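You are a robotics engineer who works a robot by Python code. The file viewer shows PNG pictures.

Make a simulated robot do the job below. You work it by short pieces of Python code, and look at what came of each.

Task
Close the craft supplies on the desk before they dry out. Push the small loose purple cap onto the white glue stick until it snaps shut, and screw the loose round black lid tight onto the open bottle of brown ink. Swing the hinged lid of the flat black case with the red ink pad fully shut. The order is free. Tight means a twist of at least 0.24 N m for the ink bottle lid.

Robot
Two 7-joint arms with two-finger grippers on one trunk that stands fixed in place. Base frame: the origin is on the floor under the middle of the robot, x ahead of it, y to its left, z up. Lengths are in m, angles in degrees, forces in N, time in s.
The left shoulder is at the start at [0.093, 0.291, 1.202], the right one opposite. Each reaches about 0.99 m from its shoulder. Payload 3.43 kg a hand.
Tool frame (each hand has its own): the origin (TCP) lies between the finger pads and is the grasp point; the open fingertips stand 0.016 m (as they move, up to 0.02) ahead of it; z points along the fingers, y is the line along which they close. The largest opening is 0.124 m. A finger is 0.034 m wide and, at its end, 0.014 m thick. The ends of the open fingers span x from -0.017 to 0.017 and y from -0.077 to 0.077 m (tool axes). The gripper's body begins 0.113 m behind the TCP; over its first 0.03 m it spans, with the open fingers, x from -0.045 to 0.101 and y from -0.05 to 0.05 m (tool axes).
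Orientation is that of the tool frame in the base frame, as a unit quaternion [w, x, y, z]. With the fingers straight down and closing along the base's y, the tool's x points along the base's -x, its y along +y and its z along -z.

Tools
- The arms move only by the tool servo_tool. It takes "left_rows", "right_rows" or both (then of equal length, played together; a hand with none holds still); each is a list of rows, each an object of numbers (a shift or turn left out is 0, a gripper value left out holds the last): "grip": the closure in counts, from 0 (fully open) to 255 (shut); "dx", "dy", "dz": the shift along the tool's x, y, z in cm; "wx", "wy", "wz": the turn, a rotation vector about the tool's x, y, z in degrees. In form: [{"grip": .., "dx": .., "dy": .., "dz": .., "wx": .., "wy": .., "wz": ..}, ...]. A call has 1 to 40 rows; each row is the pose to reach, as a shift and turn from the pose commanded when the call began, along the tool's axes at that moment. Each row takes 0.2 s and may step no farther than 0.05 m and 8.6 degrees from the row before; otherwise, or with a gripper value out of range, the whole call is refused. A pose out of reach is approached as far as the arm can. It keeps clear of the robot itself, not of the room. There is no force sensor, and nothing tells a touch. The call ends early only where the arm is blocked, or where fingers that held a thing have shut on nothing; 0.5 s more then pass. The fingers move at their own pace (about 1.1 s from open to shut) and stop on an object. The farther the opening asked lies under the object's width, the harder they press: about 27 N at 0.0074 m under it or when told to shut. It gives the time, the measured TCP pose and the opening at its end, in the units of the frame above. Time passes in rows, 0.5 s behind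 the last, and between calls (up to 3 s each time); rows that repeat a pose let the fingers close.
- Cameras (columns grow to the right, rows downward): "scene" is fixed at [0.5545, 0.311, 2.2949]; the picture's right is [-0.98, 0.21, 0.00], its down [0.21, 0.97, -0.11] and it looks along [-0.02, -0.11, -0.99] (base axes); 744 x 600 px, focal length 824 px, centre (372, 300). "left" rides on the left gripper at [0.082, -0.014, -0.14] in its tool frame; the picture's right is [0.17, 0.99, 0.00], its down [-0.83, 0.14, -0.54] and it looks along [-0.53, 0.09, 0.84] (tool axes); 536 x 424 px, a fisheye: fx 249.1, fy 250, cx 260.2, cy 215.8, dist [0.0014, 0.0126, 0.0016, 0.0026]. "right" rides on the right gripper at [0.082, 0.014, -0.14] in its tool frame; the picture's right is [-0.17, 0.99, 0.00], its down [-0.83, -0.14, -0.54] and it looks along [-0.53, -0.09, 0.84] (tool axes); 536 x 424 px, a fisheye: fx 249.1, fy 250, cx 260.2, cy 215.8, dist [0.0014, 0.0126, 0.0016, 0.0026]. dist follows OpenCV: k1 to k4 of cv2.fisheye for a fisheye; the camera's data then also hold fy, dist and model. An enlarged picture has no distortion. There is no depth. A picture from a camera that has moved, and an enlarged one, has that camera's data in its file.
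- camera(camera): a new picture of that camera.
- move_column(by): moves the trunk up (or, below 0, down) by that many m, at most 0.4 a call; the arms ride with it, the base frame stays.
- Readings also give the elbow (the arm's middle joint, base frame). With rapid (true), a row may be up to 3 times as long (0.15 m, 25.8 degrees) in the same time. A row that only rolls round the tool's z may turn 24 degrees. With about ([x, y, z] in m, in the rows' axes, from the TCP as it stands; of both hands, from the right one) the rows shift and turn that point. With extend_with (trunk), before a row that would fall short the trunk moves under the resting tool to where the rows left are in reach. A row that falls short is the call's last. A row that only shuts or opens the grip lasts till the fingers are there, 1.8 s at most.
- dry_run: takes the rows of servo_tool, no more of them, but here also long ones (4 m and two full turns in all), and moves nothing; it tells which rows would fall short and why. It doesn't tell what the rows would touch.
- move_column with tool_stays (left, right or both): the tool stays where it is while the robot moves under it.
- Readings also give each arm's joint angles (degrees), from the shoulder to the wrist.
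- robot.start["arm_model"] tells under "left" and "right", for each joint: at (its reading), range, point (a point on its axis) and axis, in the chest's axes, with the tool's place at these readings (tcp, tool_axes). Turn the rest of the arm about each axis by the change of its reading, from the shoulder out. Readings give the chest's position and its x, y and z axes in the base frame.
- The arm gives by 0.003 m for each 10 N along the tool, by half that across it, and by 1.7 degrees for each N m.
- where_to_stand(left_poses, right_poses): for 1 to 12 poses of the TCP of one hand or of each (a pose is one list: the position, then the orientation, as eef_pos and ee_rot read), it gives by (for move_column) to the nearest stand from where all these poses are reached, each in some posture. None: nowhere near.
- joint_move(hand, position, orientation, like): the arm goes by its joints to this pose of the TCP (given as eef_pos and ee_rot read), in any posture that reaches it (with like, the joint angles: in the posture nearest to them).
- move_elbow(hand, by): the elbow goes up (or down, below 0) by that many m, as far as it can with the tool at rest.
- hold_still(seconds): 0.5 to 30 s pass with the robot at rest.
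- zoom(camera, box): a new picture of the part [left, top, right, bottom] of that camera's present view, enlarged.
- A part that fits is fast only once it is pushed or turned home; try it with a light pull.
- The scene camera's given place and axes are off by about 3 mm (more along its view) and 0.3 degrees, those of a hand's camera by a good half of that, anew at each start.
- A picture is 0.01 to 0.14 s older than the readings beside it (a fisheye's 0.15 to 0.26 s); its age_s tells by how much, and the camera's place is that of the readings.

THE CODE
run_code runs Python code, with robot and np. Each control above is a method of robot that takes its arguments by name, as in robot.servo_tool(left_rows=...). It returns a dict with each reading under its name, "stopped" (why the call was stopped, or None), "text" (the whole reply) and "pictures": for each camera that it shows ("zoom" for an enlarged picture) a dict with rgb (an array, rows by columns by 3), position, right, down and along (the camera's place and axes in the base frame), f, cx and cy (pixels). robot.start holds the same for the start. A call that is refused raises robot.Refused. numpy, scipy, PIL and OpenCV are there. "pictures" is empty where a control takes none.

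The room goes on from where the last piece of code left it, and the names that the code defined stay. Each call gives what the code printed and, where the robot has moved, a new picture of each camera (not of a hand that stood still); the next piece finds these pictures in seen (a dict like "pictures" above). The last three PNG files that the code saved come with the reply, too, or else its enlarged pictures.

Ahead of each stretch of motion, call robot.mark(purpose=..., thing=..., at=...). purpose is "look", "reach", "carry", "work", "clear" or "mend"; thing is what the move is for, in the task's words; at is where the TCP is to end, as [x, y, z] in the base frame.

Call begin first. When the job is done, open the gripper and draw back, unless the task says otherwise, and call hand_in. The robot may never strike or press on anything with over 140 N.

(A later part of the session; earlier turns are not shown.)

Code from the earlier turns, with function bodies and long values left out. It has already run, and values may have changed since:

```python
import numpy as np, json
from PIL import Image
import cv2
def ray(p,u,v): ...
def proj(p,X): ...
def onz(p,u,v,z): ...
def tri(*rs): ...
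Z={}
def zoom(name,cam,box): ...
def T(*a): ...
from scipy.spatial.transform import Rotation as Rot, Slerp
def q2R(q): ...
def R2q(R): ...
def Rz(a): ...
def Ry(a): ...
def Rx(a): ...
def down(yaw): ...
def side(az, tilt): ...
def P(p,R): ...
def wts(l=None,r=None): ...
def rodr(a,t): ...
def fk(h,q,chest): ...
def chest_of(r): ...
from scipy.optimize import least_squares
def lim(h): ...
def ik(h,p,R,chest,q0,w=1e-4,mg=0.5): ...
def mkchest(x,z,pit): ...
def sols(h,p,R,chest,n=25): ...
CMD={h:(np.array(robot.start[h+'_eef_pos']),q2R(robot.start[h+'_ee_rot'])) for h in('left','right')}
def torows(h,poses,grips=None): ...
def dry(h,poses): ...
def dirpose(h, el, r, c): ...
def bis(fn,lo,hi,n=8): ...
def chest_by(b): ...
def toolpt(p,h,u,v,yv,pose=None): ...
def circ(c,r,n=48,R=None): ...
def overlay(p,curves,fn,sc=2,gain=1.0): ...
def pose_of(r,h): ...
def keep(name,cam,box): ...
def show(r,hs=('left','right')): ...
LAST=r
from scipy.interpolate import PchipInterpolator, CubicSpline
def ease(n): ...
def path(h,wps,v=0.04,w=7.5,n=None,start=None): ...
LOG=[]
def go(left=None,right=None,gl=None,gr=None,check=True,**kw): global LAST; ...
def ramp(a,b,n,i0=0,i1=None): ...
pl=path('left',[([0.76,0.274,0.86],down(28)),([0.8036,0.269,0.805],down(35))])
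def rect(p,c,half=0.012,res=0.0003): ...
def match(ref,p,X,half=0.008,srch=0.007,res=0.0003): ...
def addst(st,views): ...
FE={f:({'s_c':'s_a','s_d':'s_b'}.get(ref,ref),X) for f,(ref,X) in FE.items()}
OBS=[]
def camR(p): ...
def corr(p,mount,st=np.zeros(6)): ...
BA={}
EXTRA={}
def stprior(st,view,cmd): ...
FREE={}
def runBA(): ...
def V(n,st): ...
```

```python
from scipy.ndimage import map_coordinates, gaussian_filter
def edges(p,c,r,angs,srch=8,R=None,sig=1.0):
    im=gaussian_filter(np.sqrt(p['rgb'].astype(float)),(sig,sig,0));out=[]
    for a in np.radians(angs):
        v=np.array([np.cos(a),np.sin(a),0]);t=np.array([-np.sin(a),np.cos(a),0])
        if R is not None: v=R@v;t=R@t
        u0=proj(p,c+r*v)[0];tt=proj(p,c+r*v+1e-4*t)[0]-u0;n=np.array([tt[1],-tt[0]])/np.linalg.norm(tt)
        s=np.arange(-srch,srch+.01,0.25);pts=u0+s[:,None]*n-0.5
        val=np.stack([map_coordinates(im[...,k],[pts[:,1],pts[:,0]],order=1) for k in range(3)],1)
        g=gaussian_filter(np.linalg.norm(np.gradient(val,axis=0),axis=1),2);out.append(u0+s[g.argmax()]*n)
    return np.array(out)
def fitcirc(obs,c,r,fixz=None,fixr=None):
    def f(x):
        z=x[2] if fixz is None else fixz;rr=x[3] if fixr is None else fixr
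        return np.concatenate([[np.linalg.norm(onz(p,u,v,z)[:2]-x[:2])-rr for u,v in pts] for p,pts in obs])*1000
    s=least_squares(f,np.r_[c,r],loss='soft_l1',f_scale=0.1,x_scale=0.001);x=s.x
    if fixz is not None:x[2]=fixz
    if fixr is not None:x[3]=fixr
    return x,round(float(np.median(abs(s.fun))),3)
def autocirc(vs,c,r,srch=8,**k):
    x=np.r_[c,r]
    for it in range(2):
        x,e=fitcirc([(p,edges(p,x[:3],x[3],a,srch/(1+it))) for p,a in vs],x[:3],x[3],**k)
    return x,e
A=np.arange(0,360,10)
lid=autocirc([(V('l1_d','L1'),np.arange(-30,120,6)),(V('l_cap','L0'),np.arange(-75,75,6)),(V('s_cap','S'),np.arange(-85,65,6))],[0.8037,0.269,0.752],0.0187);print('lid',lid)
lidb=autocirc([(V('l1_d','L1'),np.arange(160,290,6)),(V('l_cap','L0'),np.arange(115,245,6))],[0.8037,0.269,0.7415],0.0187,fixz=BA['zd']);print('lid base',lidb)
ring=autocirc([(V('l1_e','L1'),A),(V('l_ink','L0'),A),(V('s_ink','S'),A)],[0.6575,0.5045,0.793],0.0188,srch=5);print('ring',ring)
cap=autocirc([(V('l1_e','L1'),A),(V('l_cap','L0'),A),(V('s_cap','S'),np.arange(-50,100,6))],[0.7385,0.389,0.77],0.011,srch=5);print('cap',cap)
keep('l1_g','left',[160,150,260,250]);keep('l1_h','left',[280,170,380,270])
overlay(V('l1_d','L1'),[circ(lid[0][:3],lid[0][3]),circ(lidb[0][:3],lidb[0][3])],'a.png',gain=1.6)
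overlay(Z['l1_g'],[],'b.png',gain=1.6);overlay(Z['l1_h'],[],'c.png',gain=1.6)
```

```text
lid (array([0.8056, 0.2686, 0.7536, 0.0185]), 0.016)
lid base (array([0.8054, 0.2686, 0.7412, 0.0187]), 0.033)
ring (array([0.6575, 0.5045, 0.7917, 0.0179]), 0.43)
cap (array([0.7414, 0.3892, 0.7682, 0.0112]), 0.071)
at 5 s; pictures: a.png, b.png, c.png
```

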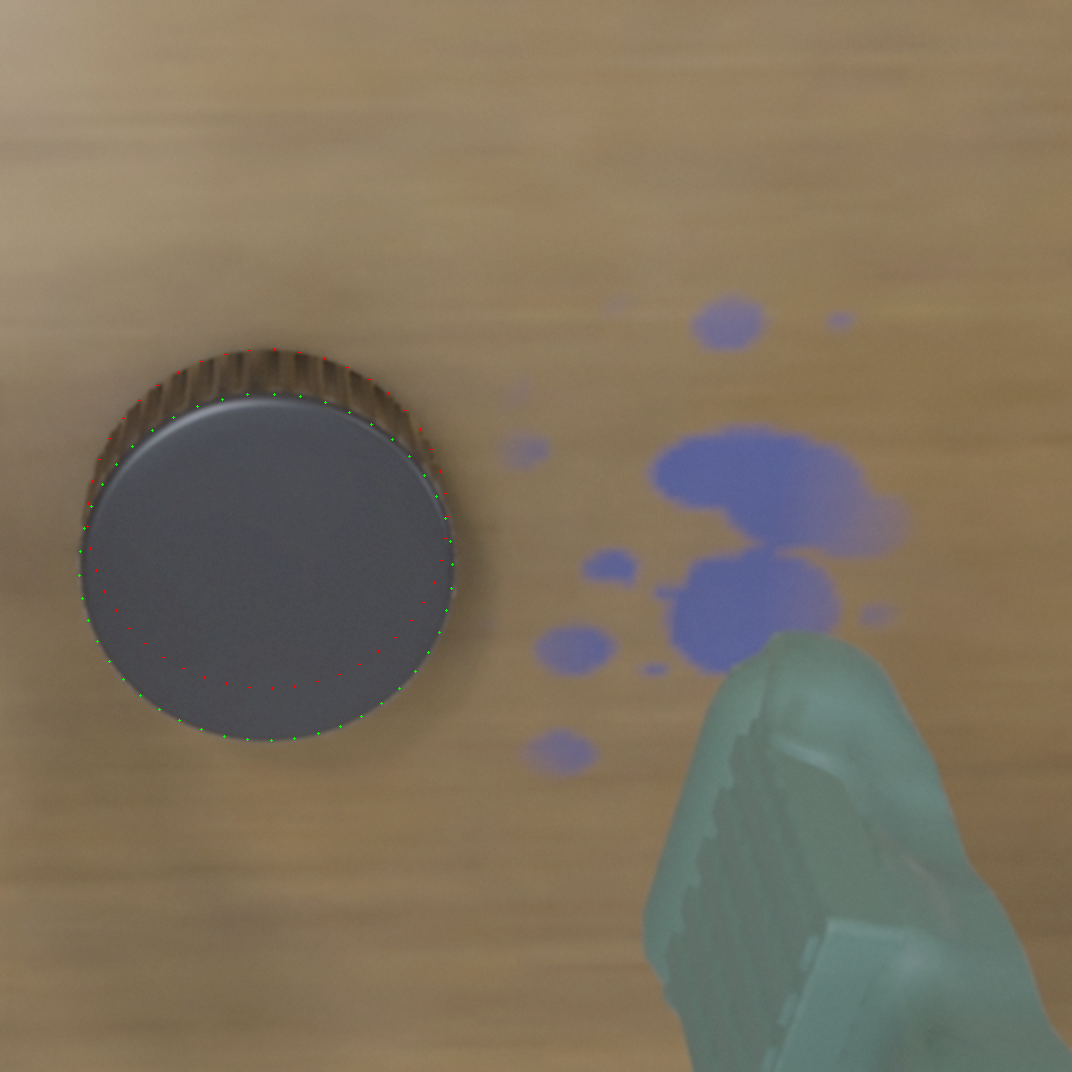

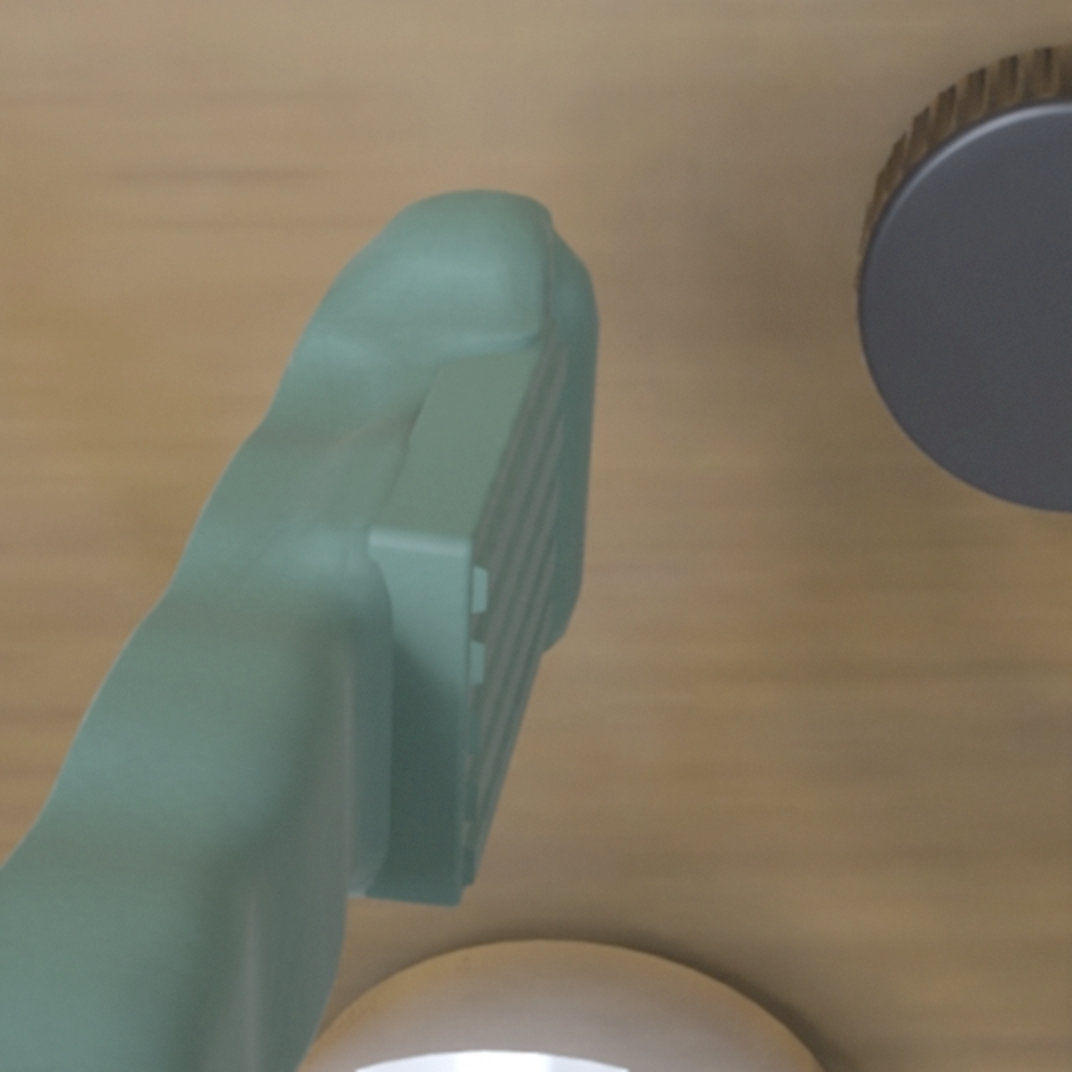

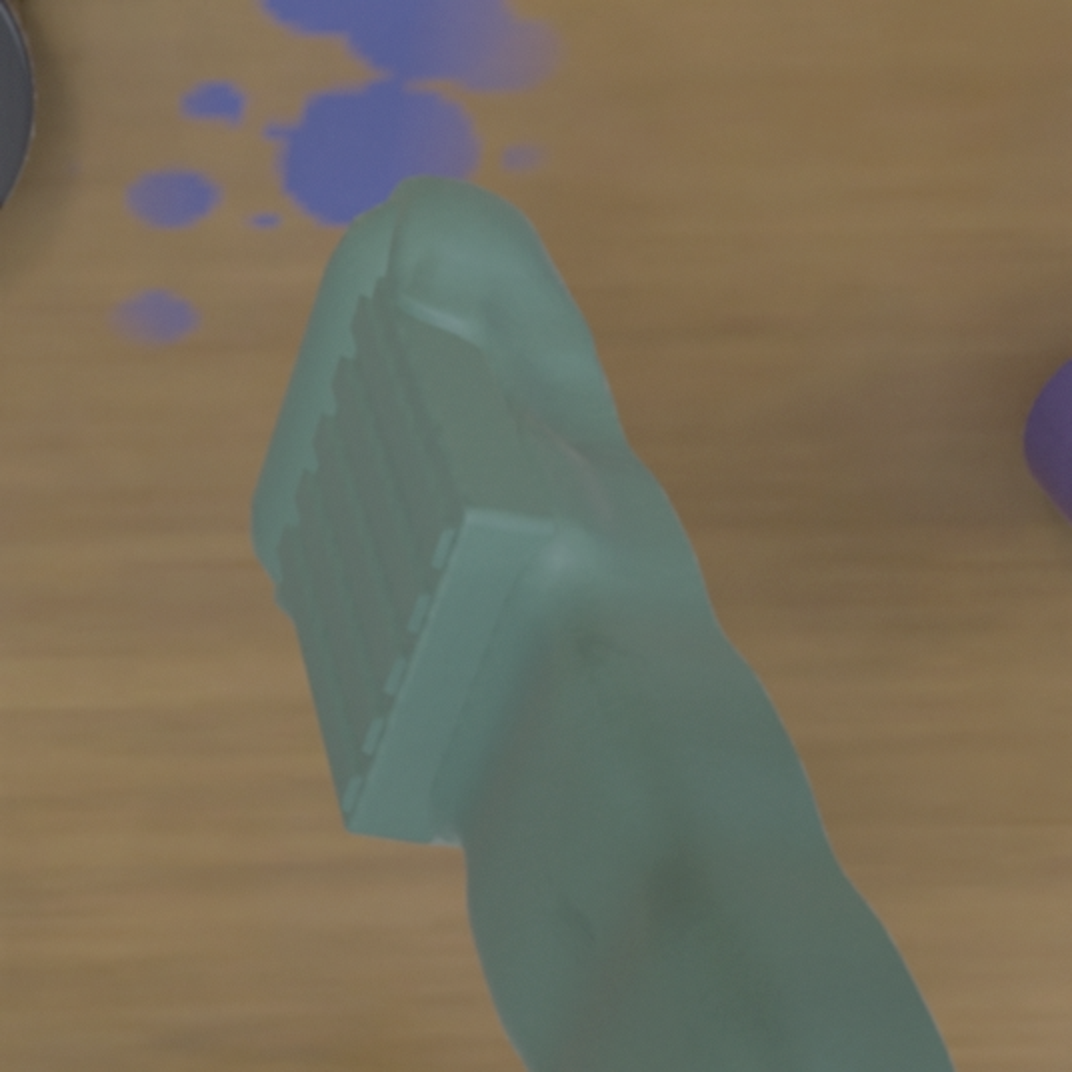

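```python
RC={'left':np.stack([[0.1642,0.9864,0],[-0.8312,0.1383,-0.5386],[-0.5313,0.0884,0.8426]],1)}
print(Z['l1_g']['pose'][1].T@camR(Z['l1_g']));print(down(0).T@camR(Z['l_cap']))
RC['left']=np.array([[0.1655,-0.8305,-0.5319],[0.9862,0.1394,0.0893],[0,-0.5393,0.8421]])
def TV(n,h='left',cal=True):
    q=dict(Z[n]);q['position']=np.array([0.082,-0.014 if h=='left' else 0.014,-0.14]);q['right'],q['down'],q['along']=RC[h].T
    return corr(q,BA['m'][h[0].upper()]) if cal else q
g,hh=TV('l1_g'),TV('l1_h');M=np.diag([1,-1,1.])
def mir(a,b):
    o,d=ray(g,a[0]/2,a[1]/2);return tri((M@o,M@d),ray(hh,b[0]/2,b[1]/2))
print(mir((470,543),(467,512)),mir((460,905),(347,830)),mir((533,350),(400,300)),sep='\n')
Mx=np.diag([-1,1,1.])
def mirx(v,a,b):
    o,d=ray(v,b[0]/2,b[1]/2);return tri((Mx@o,Mx@d),ray(v,a[0]/2,a[1]/2))
print(mirx(g,(470,543),(460,905)),mirx(hh,(467,512),(347,830)),mirx(hh,(400,300),(292,612)),mirx(hh,(345,230),(251,510)),mirx(g,(597,295),(582,590)),sep='\n')
```

```text
[[ 0.1663 -0.8315 -0.53  ]
 [ 0.9861  0.1391  0.0912]
 [-0.0021 -0.5378  0.8431]]
[[ 0.1642 -0.8311 -0.5313]
 [ 0.9864  0.1381  0.0889]
 [-0.0006 -0.5387  0.8425]]
(array([ 0.0123,  0.036 , -0.0225]), [6.144918734971398e-05, 6.144918734972735e-05])
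(array([-0.0116,  0.0356, -0.0235]), [3.9551143355339665e-05, 3.955114335534477e-05])
(array([0.0126, 0.0372, 0.0025]), [0.000441362965360752, 0.0004413629653607366])
(array([ 0.0124, -0.0359, -0.0225]), [0.00012258566012310728, 0.00012258566012309614])
(array([ 0.0123,  0.036 , -0.0226]), [3.1658390369027215e-06, 3.165839036878823e-06])
(array([0.0131, 0.0371, 0.0026]), [7.14685107735293e-05, 7.146851077352782e-05])
(array([0.0122, 0.0357, 0.0145]), [0.00016320799267561292, 0.00016320799267561026])
(array([ 0.0114, -0.0348,  0.0136]), [0.00016535292405443937, 0.00016535292405444132])
at 5 s; pictures: none, as the robot has not moved
```

```python
robot.mark(purpose='reach',thing='round black lid',at=[0.8045,0.2695,0.7614])
pl=path('left',[([0.8045,0.2695,0.7614],down(35))],n=6)
r=go(left=pl+[pl[-1]]*2,gl=ramp(115,150,6)+[170,205])
keep('l2_a','left',[205,160,325,280]);keep('l2_b','left',[60,0,360,200]);keep('l2_c','left',[260,150,400,290])
stprior('L2','l2_a',CMD['left'])
overlay(Z['l2_a'],[],'a.png',gain=1.6)
```

```text
t 7.0 stopped None
left [0.8046 0.2693 0.7612] err mm [ 0.1 -0.2 -0.2] deg(tool) [-0.14  0.07  0.2 ] w 0.0366 [139.4, 1.7, -140.8, 30.4, -69.2, 47.9, 158.2] elb [0.5052, 0.2815, 1.1047]
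chest [0.107, -0.0001, 1.0763] 39.8
L2 [[0.0, 0.0, 0.0], [0.5, 0.1, 0.2], [0.3, 0.3, 0.3]]
at 7 s; pictures: scene, left, a.png
```

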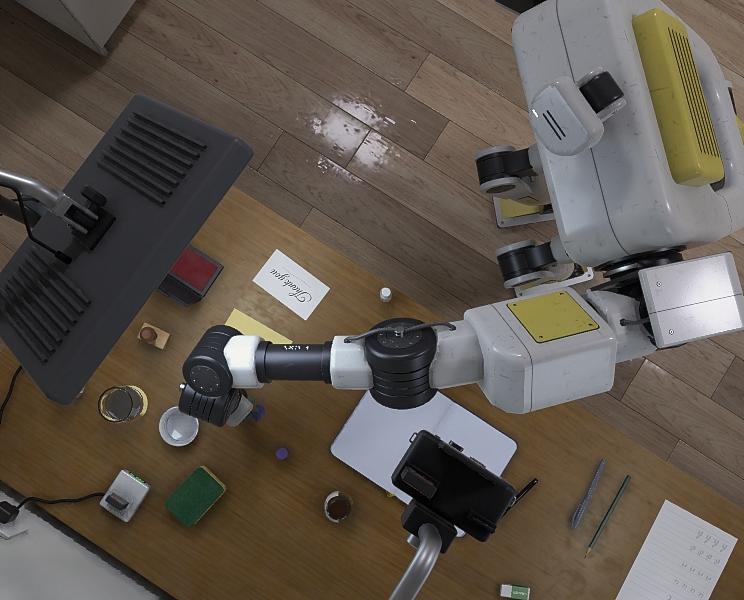

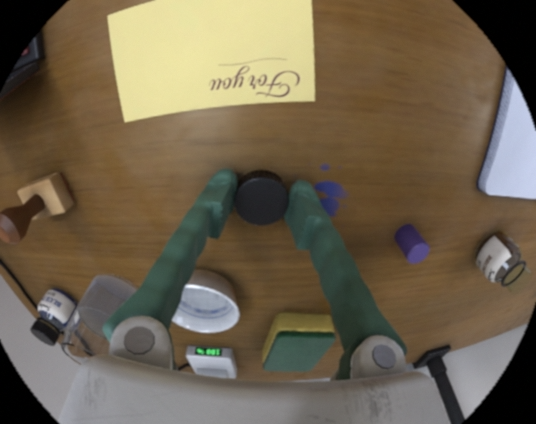

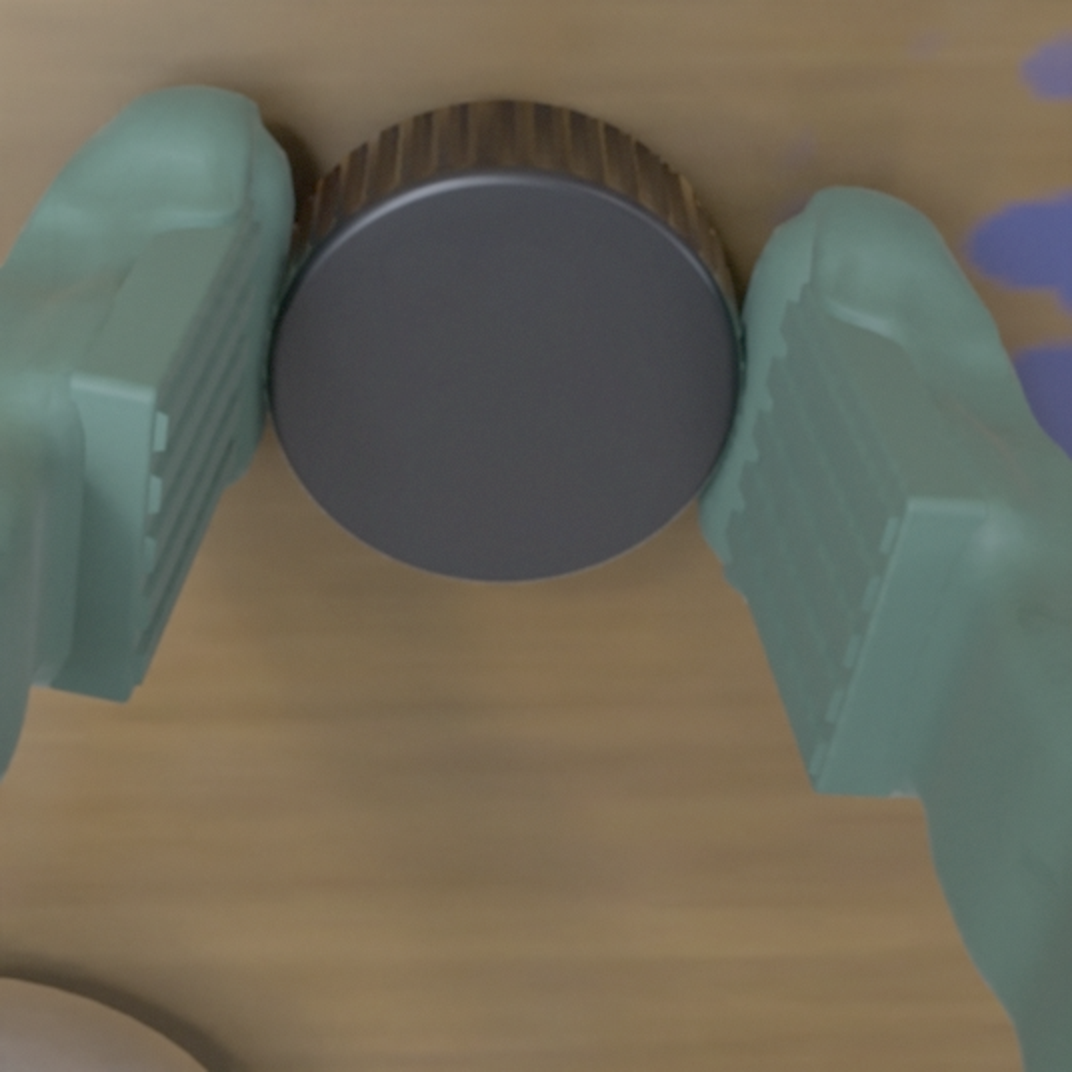

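```python
keep('l2_d','left',[470,225,536,291]);keep('l2_e','left',[200,30,330,130]);keep('l2_f','left',[380,210,445,275])
addst('L2',['l2_c','l2_e','l2_b']);runBA()
lidT=autocirc([(TV('l2_a'),np.arange(100,260,5))],[0,0,0.0075],0.0185,fixr=0.0185);print('lid in tool',lidT)
lidT2=autocirc([(TV('l2_a'),np.arange(0,360,5))],lidT[0][:3],0.0185,srch=3,fixr=0.0185);print('lid in tool',lidT2)
lidB=autocirc([(TV('l2_a'),np.arange(-60,60,5))],[0,0,0.020],0.0187,fixr=0.0187,fixz=lidT2[0][2]+0.0124);print('lid base in tool',lidB)
ring=autocirc([(V('l1_e','L1'),np.arange(40,170,8)),(V('l_ink','L0'),np.arange(0,130,8)),(V('l2_d','L2'),np.arange(40,170,8)),(V('s_ink','S'),np.arange(0,130,8))],[0.659,0.5045,0.792],0.0189,srch=4);print('ring',ring)
c=ring[0][:3]
for fn,n,st in(('a.png','l2_d','L2'),('b.png','l_ink','L0'),('c.png','s_ink','S')):
    overlay(V(n,st),[circ(c,ring[0][3]),circ(c+[0,0,0.012],0.0172),circ([c[0],c[1],BA['zd']+0.002],0.026)],fn,gain=1.8)
```

```text
L2 l2_b c4 [1.3 0.9] 0.98
L2 l2_b c5 [0.4 0.8] 0.99
L2 l2_b c6 [0.4 1.3] 0.98
L2 l2_b c7 [1.2 1.3] 0.98
L2 l2_e c10 [0.7 0.9] 0.99
L2 l2_e c11 [0.6 0.9] 0.98
L2 l2_b s0 [0.3 1.2] 0.93
cost 6.244704692320322 n 47 zd 0.7422 +- 0.0026
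S [ 0.2  0.5 -0.2 -0.9 -1.2 -1.4]
L [-0.3  0.6  1.2 -0.3 -1.3  0.6]
R [-0.  0.  0.  0.  0.  0.]
sdL [1.2 1.5 2.2 1.6 1.8 2.2]
L0 [ 0.4 -0.2  0.1 -0.3 -0.1  0.5]
L1 [ 0.  -0.5  1.1  0.2  0.1  0.1]
L2 [ 0.2  0.2 -0.4 -0.   0.1 -0.8]
lid in tool (array([-0.0008,  0.0004,  0.0059,  0.0185]), 0.035)
lid in tool (array([-0.0018,  0.0007,  0.0074,  0.0185]), 0.1)
lid base in tool (array([-0.0013,  0.0004,  0.0198,  0.0187]), 0.023)
ring (array([0.6597, 0.5045, 0.7912, 0.0191]), 0.356)
at 7 s; pictures: a.png, b.png, c.png
```

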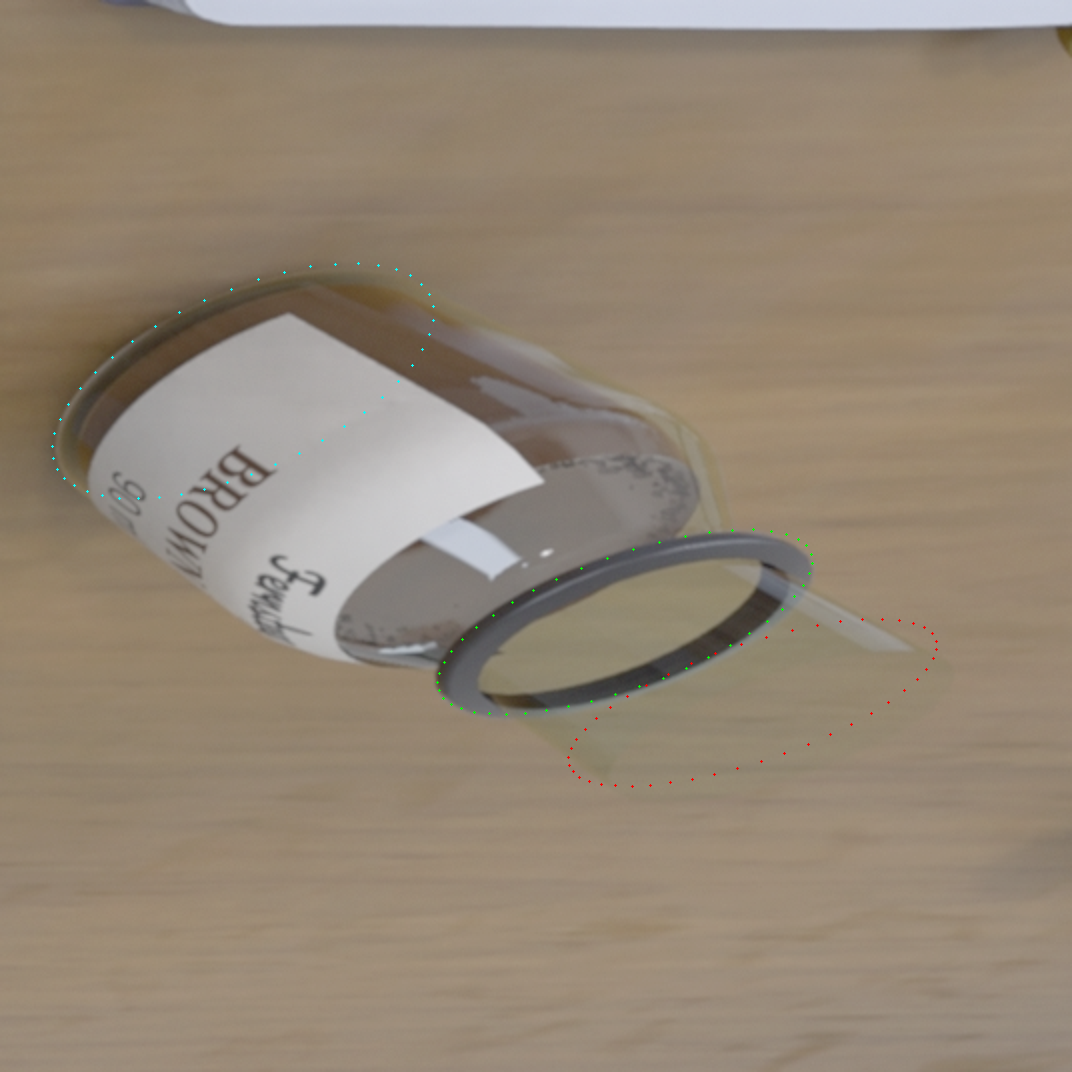

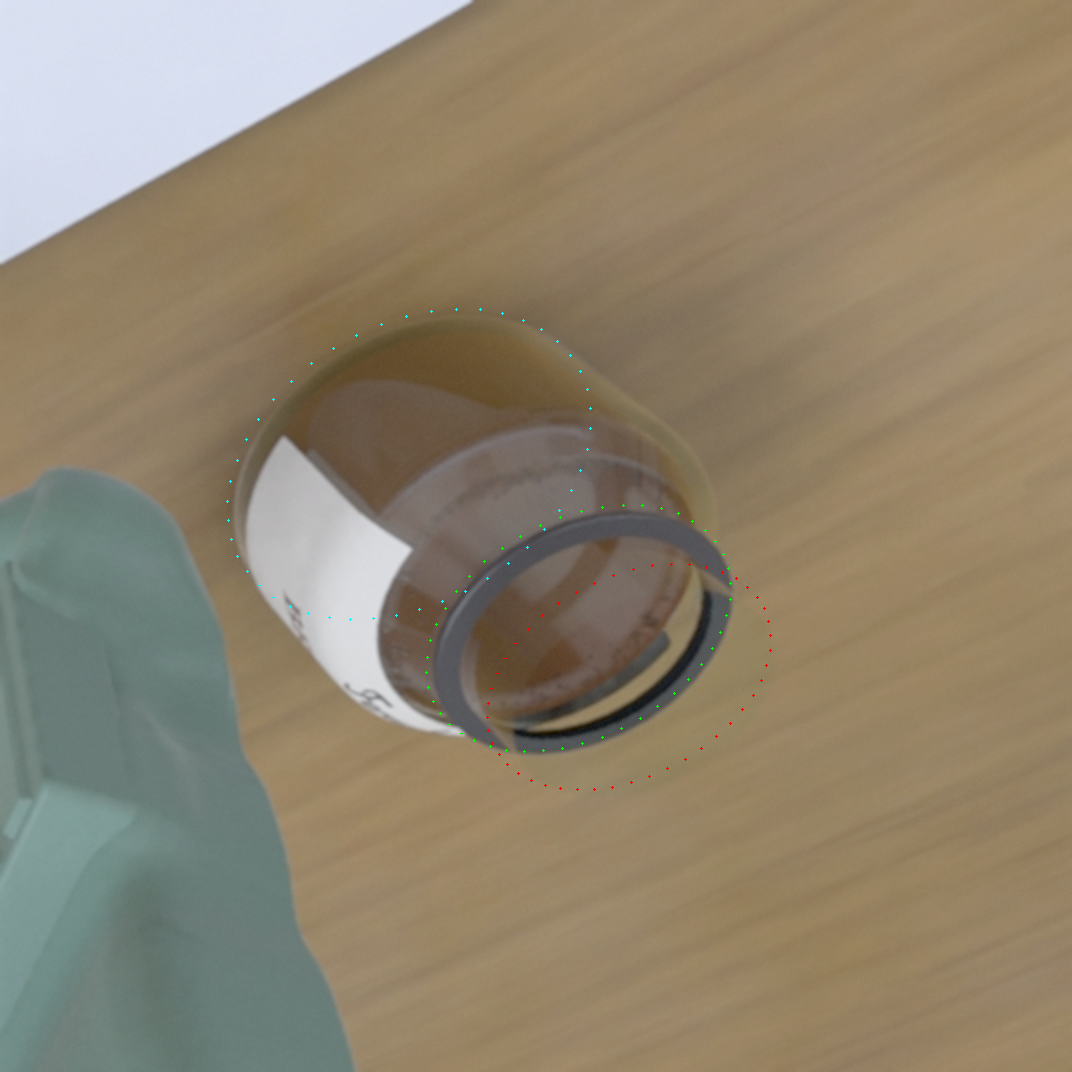

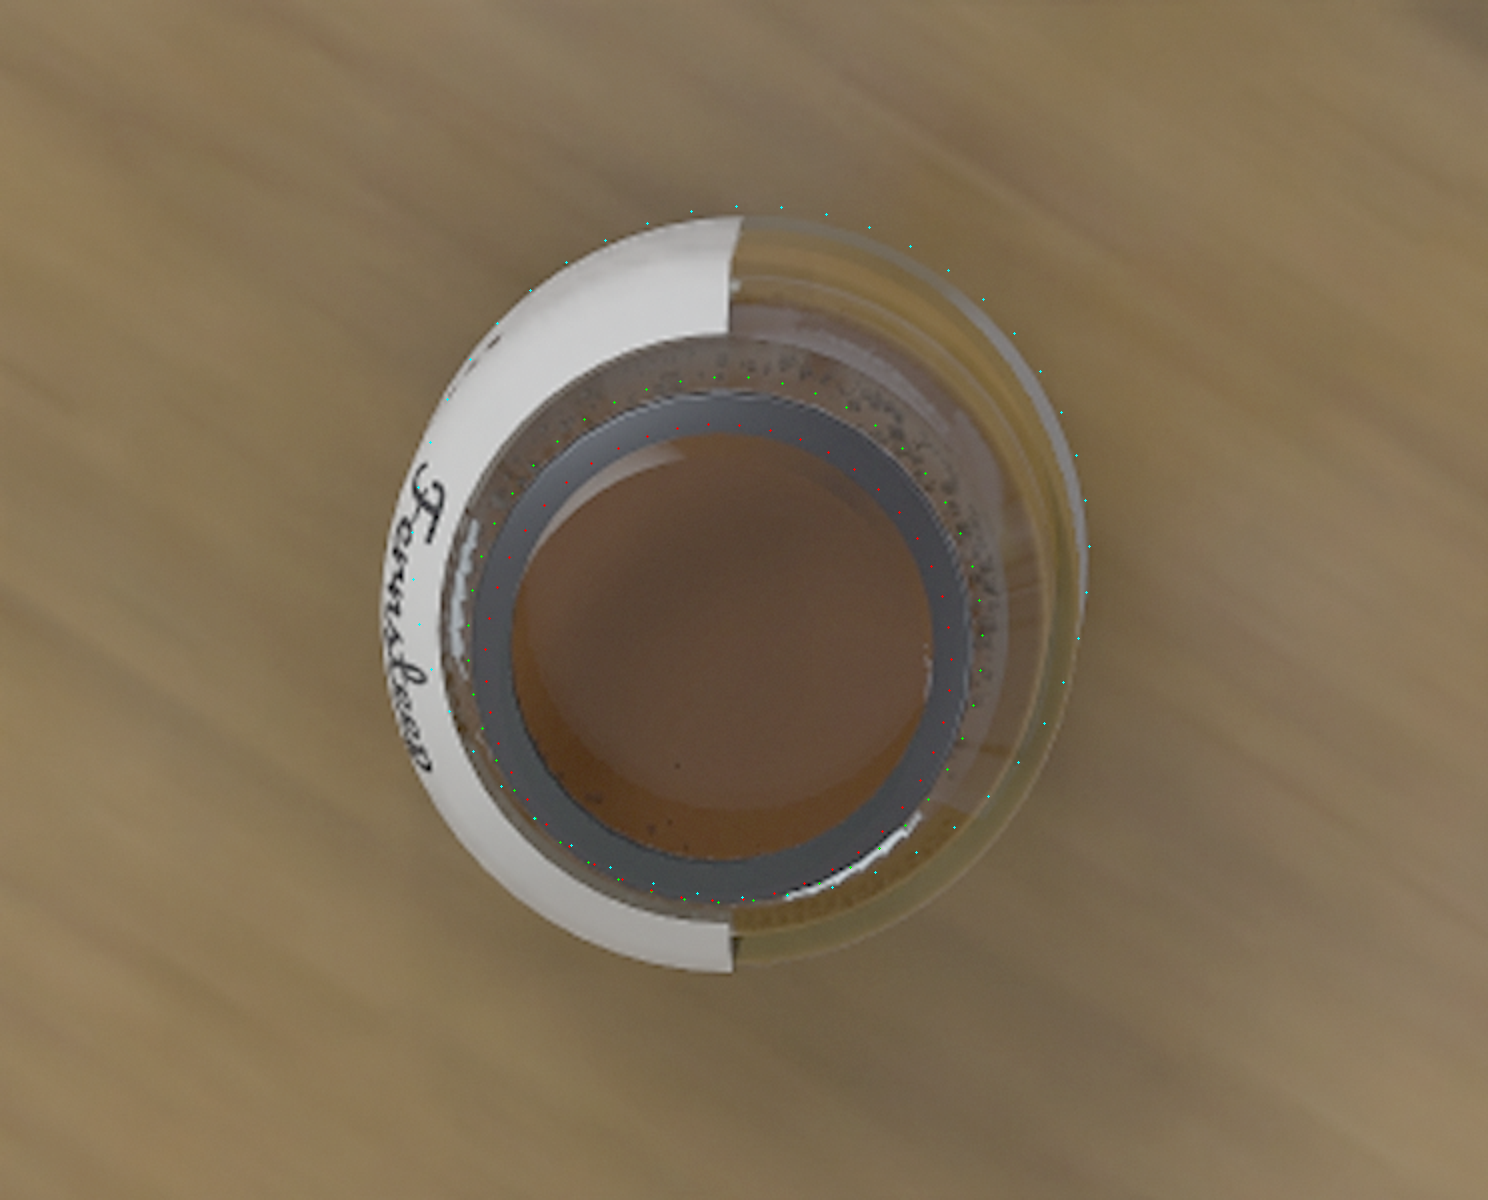

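```python
robot.mark(purpose='carry',thing='round black lid onto the bottle of brown ink',at=[0.6595,0.5045,0.816])
pl=path('left',[([0.796,0.277,0.797],down(35)),([0.73,0.39,0.842],down(40)),([0.6595,0.5045,0.846],down(47))],v=0.035)
r=go(left=pl)
keep('l3_a','left',[205,120,335,250]);keep('l3_b','left',[205,160,325,280]);keep('l3_c','left',[40,60,180,200]);keep('l3_d','left',[0,0,160,160])
stprior('L3','l3_a',CMD['left']);addst('L3',['l3_c','l3_d']);runBA()
overlay(Z['l3_a'],[],'a.png',gain=1.6)
```

```text
t 9.8 stopped None
left [0.6596 0.505  0.8452] err mm [ 0.1  0.5 -0.8] deg(tool) [-0.15  0.06  0.12] w 0.0366 [160.7, 44.9, -129.5, 75.7, -79.7, 24.9, 162.3] elb [0.3786, 0.5413, 1.1961]
chest [0.1064, 0.0002, 1.0774] 39.7
L3 [[0.0, 0.0, 0.0], [0.7, 0.7, -0.3], [0.4, 0.3, 0.5]]
L3 l3_d c6 [1.5 0.1] 0.99
L3 l3_d c10 [1.8 0. ] 0.98
L3 l3_d c11 [1.7 0. ] 0.97
L3 l3_d s0 [1.4 0.5] 0.98
L3 l3_c s1 [1.5 0.6] 0.98
L3 l3_c s2 [1.6 0.6] 0.98
L3 l3_c s3 [1.4 0.5] 0.99
cost 6.964475719065997 n 54 zd 0.7425 +- 0.0026
S [ 0.1  0.3  0.9 -1.4 -1.1 -0.7]
L [-0.   0.8  1.3 -0.5 -1.1  1.3]
R [ 0. -0.  0.  0. -0.  0.]
sdL [1.  1.4 2.2 1.4 1.6 1.7]
L0 [ 0.4 -0.2  0.1 -0.4 -0.1  0.6]
L1 [ 0.1 -0.6  1.2  0.2  0.  -0. ]
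L2 [ 0.3  0.2 -0.2 -0.  -0.  -0.8]
L3 [ 0.3  0.4 -0.3  0.1  0.3  0. ]
at 10 s; pictures: scene, left, a.png
```

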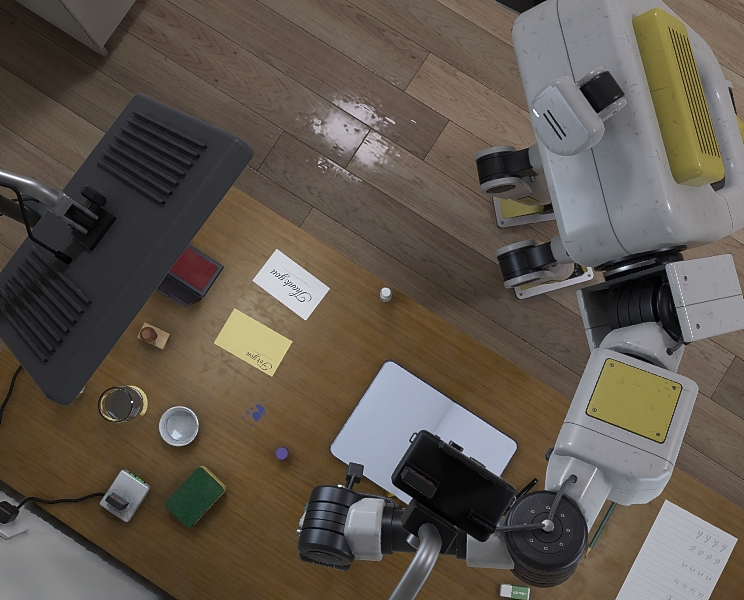

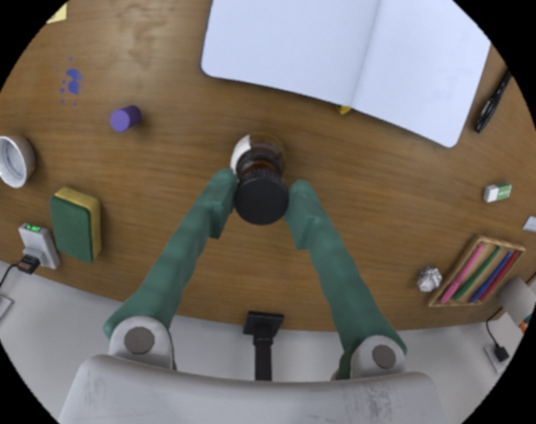

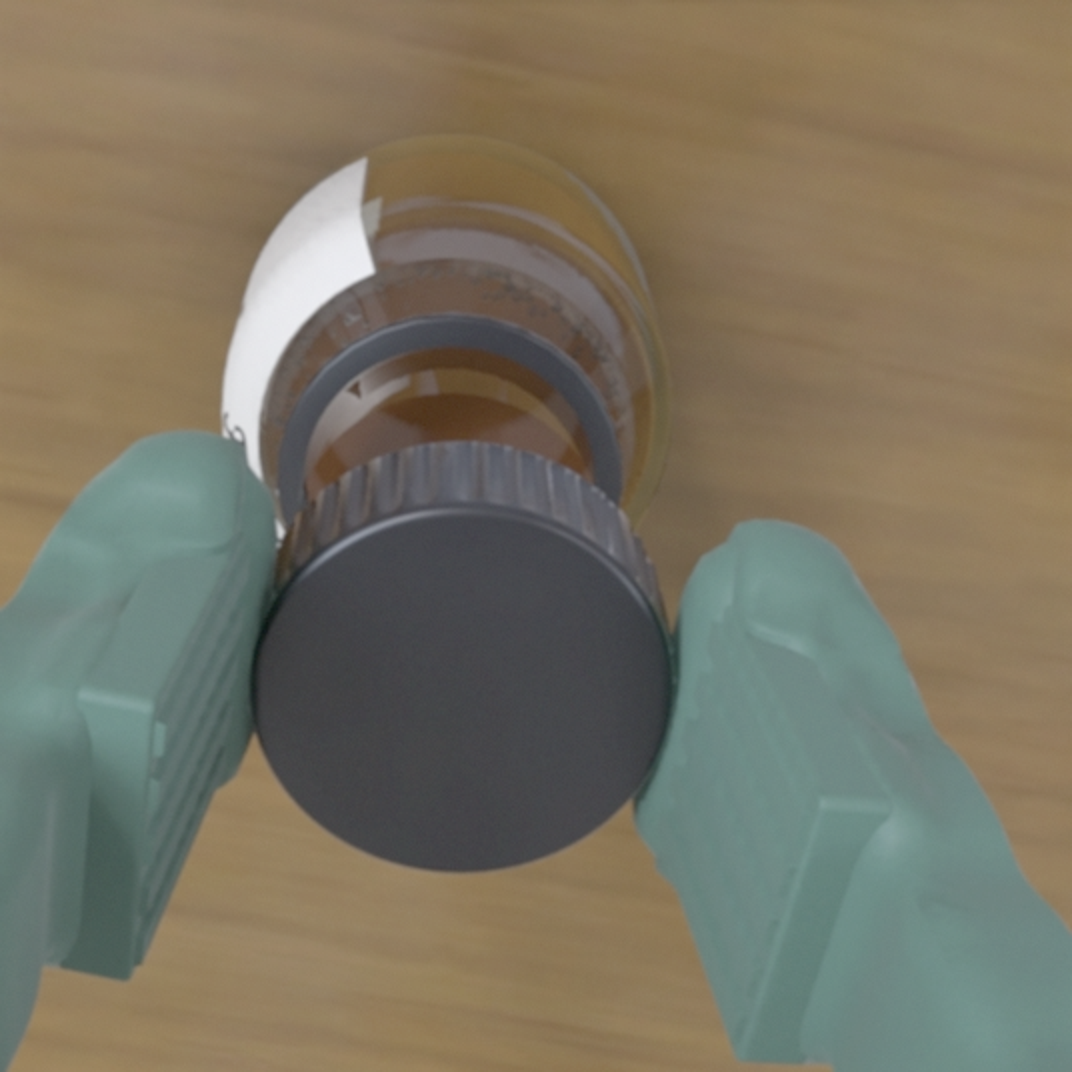

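```python
def azto(p,c): d=np.array(p['position'])-np.array(c);return np.degrees(np.arctan2(d[1],d[0]))
c=np.array([0.660,0.505,0.794])
vs=[V('l3_a','L3'),V('l2_d','L2'),V('l_ink','L0'),V('s_ink','S'),V('l1_e','L1')]
rin=autocirc([(p,azto(p,c)+np.arange(-66,67,6)) for p in vs[:4]],c,0.016,srch=5);print('inner',rin)
rout=autocirc([(p,azto(p,c)+180+np.arange(-80,81,6)) for p in vs[1:]],rin[0][:3],0.0187,srch=4);print('outer',rout)
lt=autocirc([(V('l3_b','L3'),47+np.arange(-70,71,4))],[0.66,0.505,0.8385],0.0185,srch=6,fixr=0.0185);print('lid top',lt)
lt2=autocirc([(V('l3_b','L3'),47+np.arange(-70,71,4))],[0.66,0.505,0.8385],0.0185,srch=6,fixz=0.8385);print('lid top',lt2)
lid=autocirc([(V('l1_d','L1'),np.arange(-30,120,6)),(V('l_cap','L0'),np.arange(-75,75,6)),(V('s_cap','S'),np.arange(-85,65,6))],[0.8055,0.269,0.7545],0.0185);print('lid on desk',lid)
lb=autocirc([(V('l3_b','L3'),227+np.arange(-66,67,4))],[0.66,0.505,0.826],0.0187,srch=6,fixz=lt[0][2]-0.0124);print('lid base',lb)
print('lid in tool',autocirc([(TV('l3_b'),np.arange(110,250,5))],[0,0,0.0065],0.0185,fixr=0.0185),autocirc([(TV('l2_a'),np.arange(110,250,5))],[0,0,0.0065],0.0185,fixr=0.0185))
c=rin[0][:3]
overlay(vs[0],[circ(c,rin[0][3]),circ(c,rout[0][3]),circ(lt[0][:3],0.0185),circ(lb[0][:3],0.0187)],'a.png',gain=1.8)
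overlay(vs[1],[circ(c,rin[0][3]),circ(c,rout[0][3]),circ(c+[0,0,0.011],0.017)],'b.png',gain=1.0)
```

```text
inner (array([0.6603, 0.5053, 0.793 , 0.0158]), 0.103)
outer (array([0.6602, 0.505 , 0.7918, 0.019 ]), 0.306)
lid top (array([0.6592, 0.5059, 0.8389, 0.0185]), 0.019)
lid top (array([0.6593, 0.5061, 0.8385, 0.0185]), 0.02)
lid on desk (array([0.8055, 0.2691, 0.7549, 0.0185]), 0.038)
lid base (array([0.6589, 0.5056, 0.8265, 0.0187]), 0.04)
lid in tool (array([-0.0012,  0.0007,  0.0062,  0.0185]), 0.001) (array([-0.0014,  0.0008,  0.0065,  0.0185]), 0.008)
at 10 s; pictures: a.png, b.png
```

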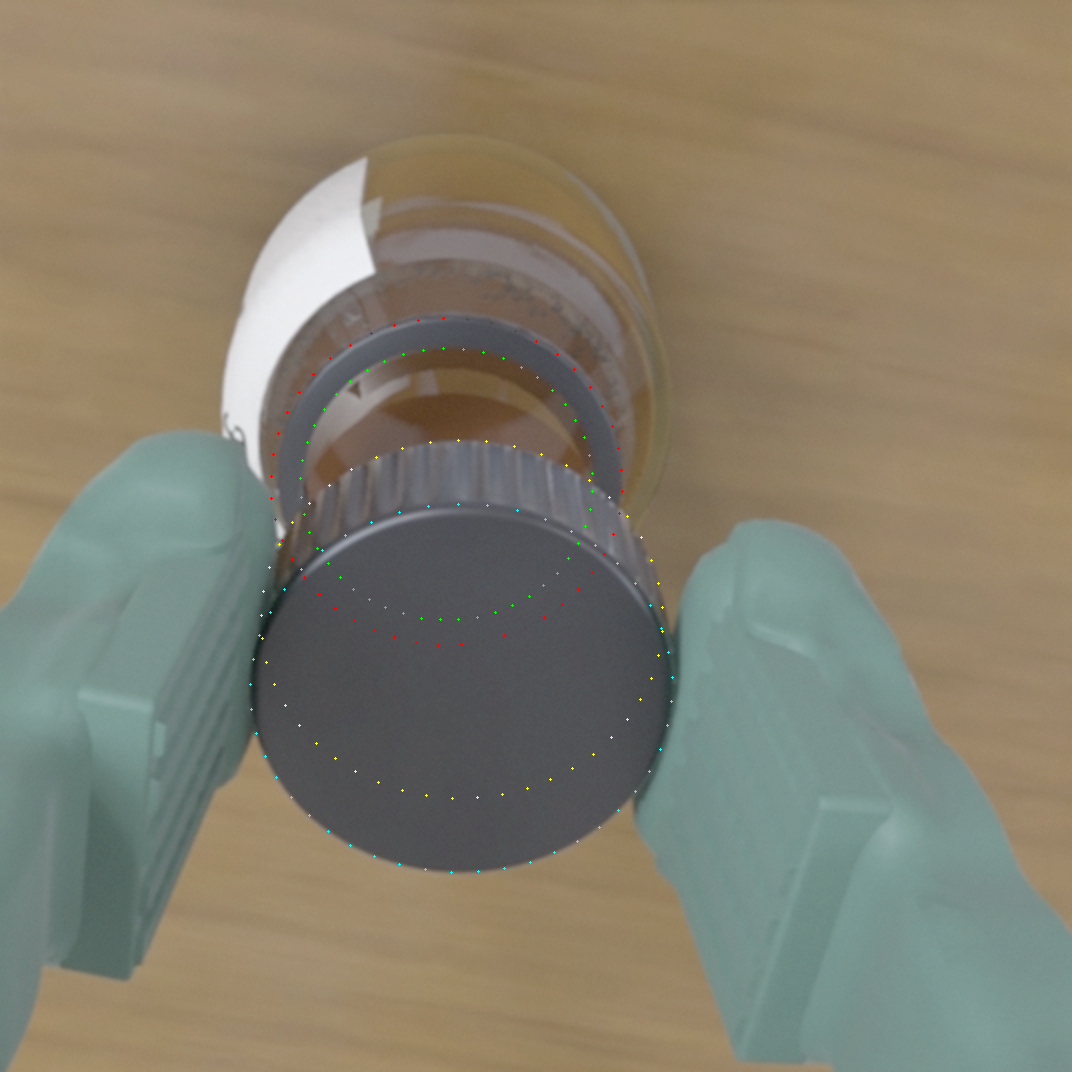

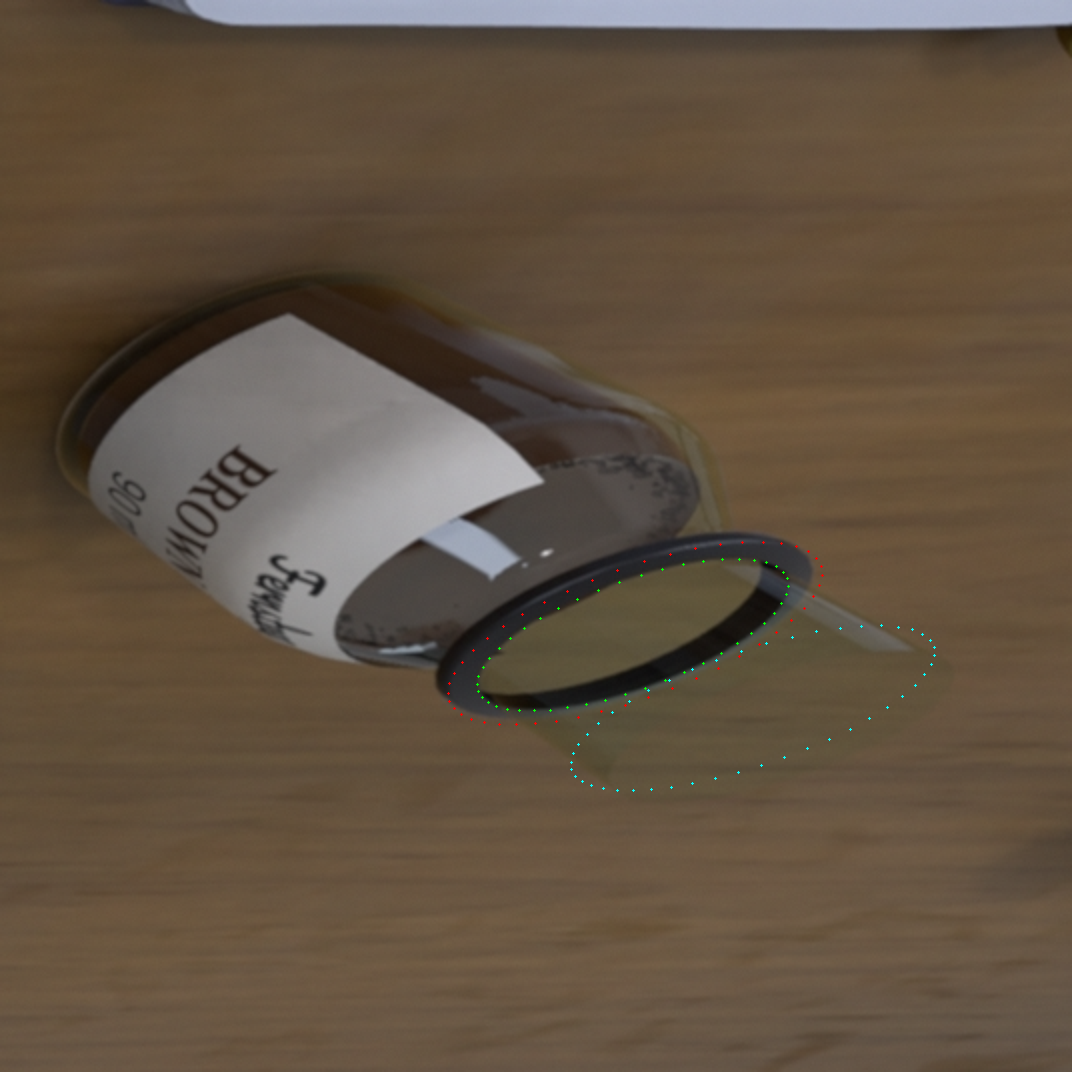

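```python
pl=path('left',[([0.6606,0.5041,0.830],down(47)),([0.6606,0.5041,0.8152],down(47))],n=8)
r=go(left=pl)
keep('l4_a','left',[205,120,335,250]);keep('l4_b','left',[205,160,325,280]);keep('l4_c','left',[20,70,160,210])
stprior('L4','l4_a',CMD['left']);addst('L4',['l4_c']);runBA()
print('lid in tool',autocirc([(TV('l4_b'),np.arange(110,250,5))],[-0.001,0.0007,0.0062],0.0185,fixr=0.0185))
lt=autocirc([(V('l4_b','L4'),47+np.arange(-70,71,4))],[0.66,0.505,0.809],0.0185,srch=8,fixr=0.0185);print('lid top',lt)
BOT=np.array([0.6602,0.5053,0.7928])
overlay(V('l4_a','L4'),[circ(BOT,0.0187),circ(lt[0][:3],0.0185),circ(lt[0][:3]-[0,0,0.0124],0.0187)],'a.png',gain=1.8)
```

```text
t 11.4 stopped None
left [0.6602 0.5036 0.8183] err mm [-0.4 -0.5  3.1] deg(tool) [-0.3   0.12  0.08] w 0.0366 [157.7, 45.8, -128.6, 76.5, -77.5, 22.7, 163.6] elb [0.385, 0.5503, 1.1823]
chest [0.1066, -0.0, 1.0774] 39.7
L4 [[0.0, 0.0, 0.0], [0.5, 0.6, 0.8], [0.2, 1.3, -2.4]]
L4 l4_c s3 [-6.   6.2] 0.99
cost 29.99804869458956 n 55 zd 0.7415 +- 0.0025
S [ 0.4  0.5 -2.8 -0.3 -1.  -1.5]
L [-0.6  0.1  0.9 -0.1 -1.6  0.3]
R [-0. -0.  0. -0.  0.  0.]
sdL [1.  1.4 2.2 1.4 1.6 1.8]
L0 [ 0.3 -0.2  0.1 -0.2 -0.1  0.5]
L1 [-0.  -0.5  0.9  0.2  0.1  0.1]
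L2 [ 0.2  0.2 -0.6  0.1  0.1 -0.7]
L3 [-0.3  0.8 -0.8  0.7  1.1 -0. ]
L4 [ 1.4 -0.3  5.8 -1.  -1.4 -0. ]
lid in tool (array([-0.0006, -0.0001,  0.0065,  0.0185]), 0.005)
lid top (array([0.654 , 0.4959, 0.8262, 0.0185]), 0.435)
at 11 s; pictures: scene, left, a.png
```

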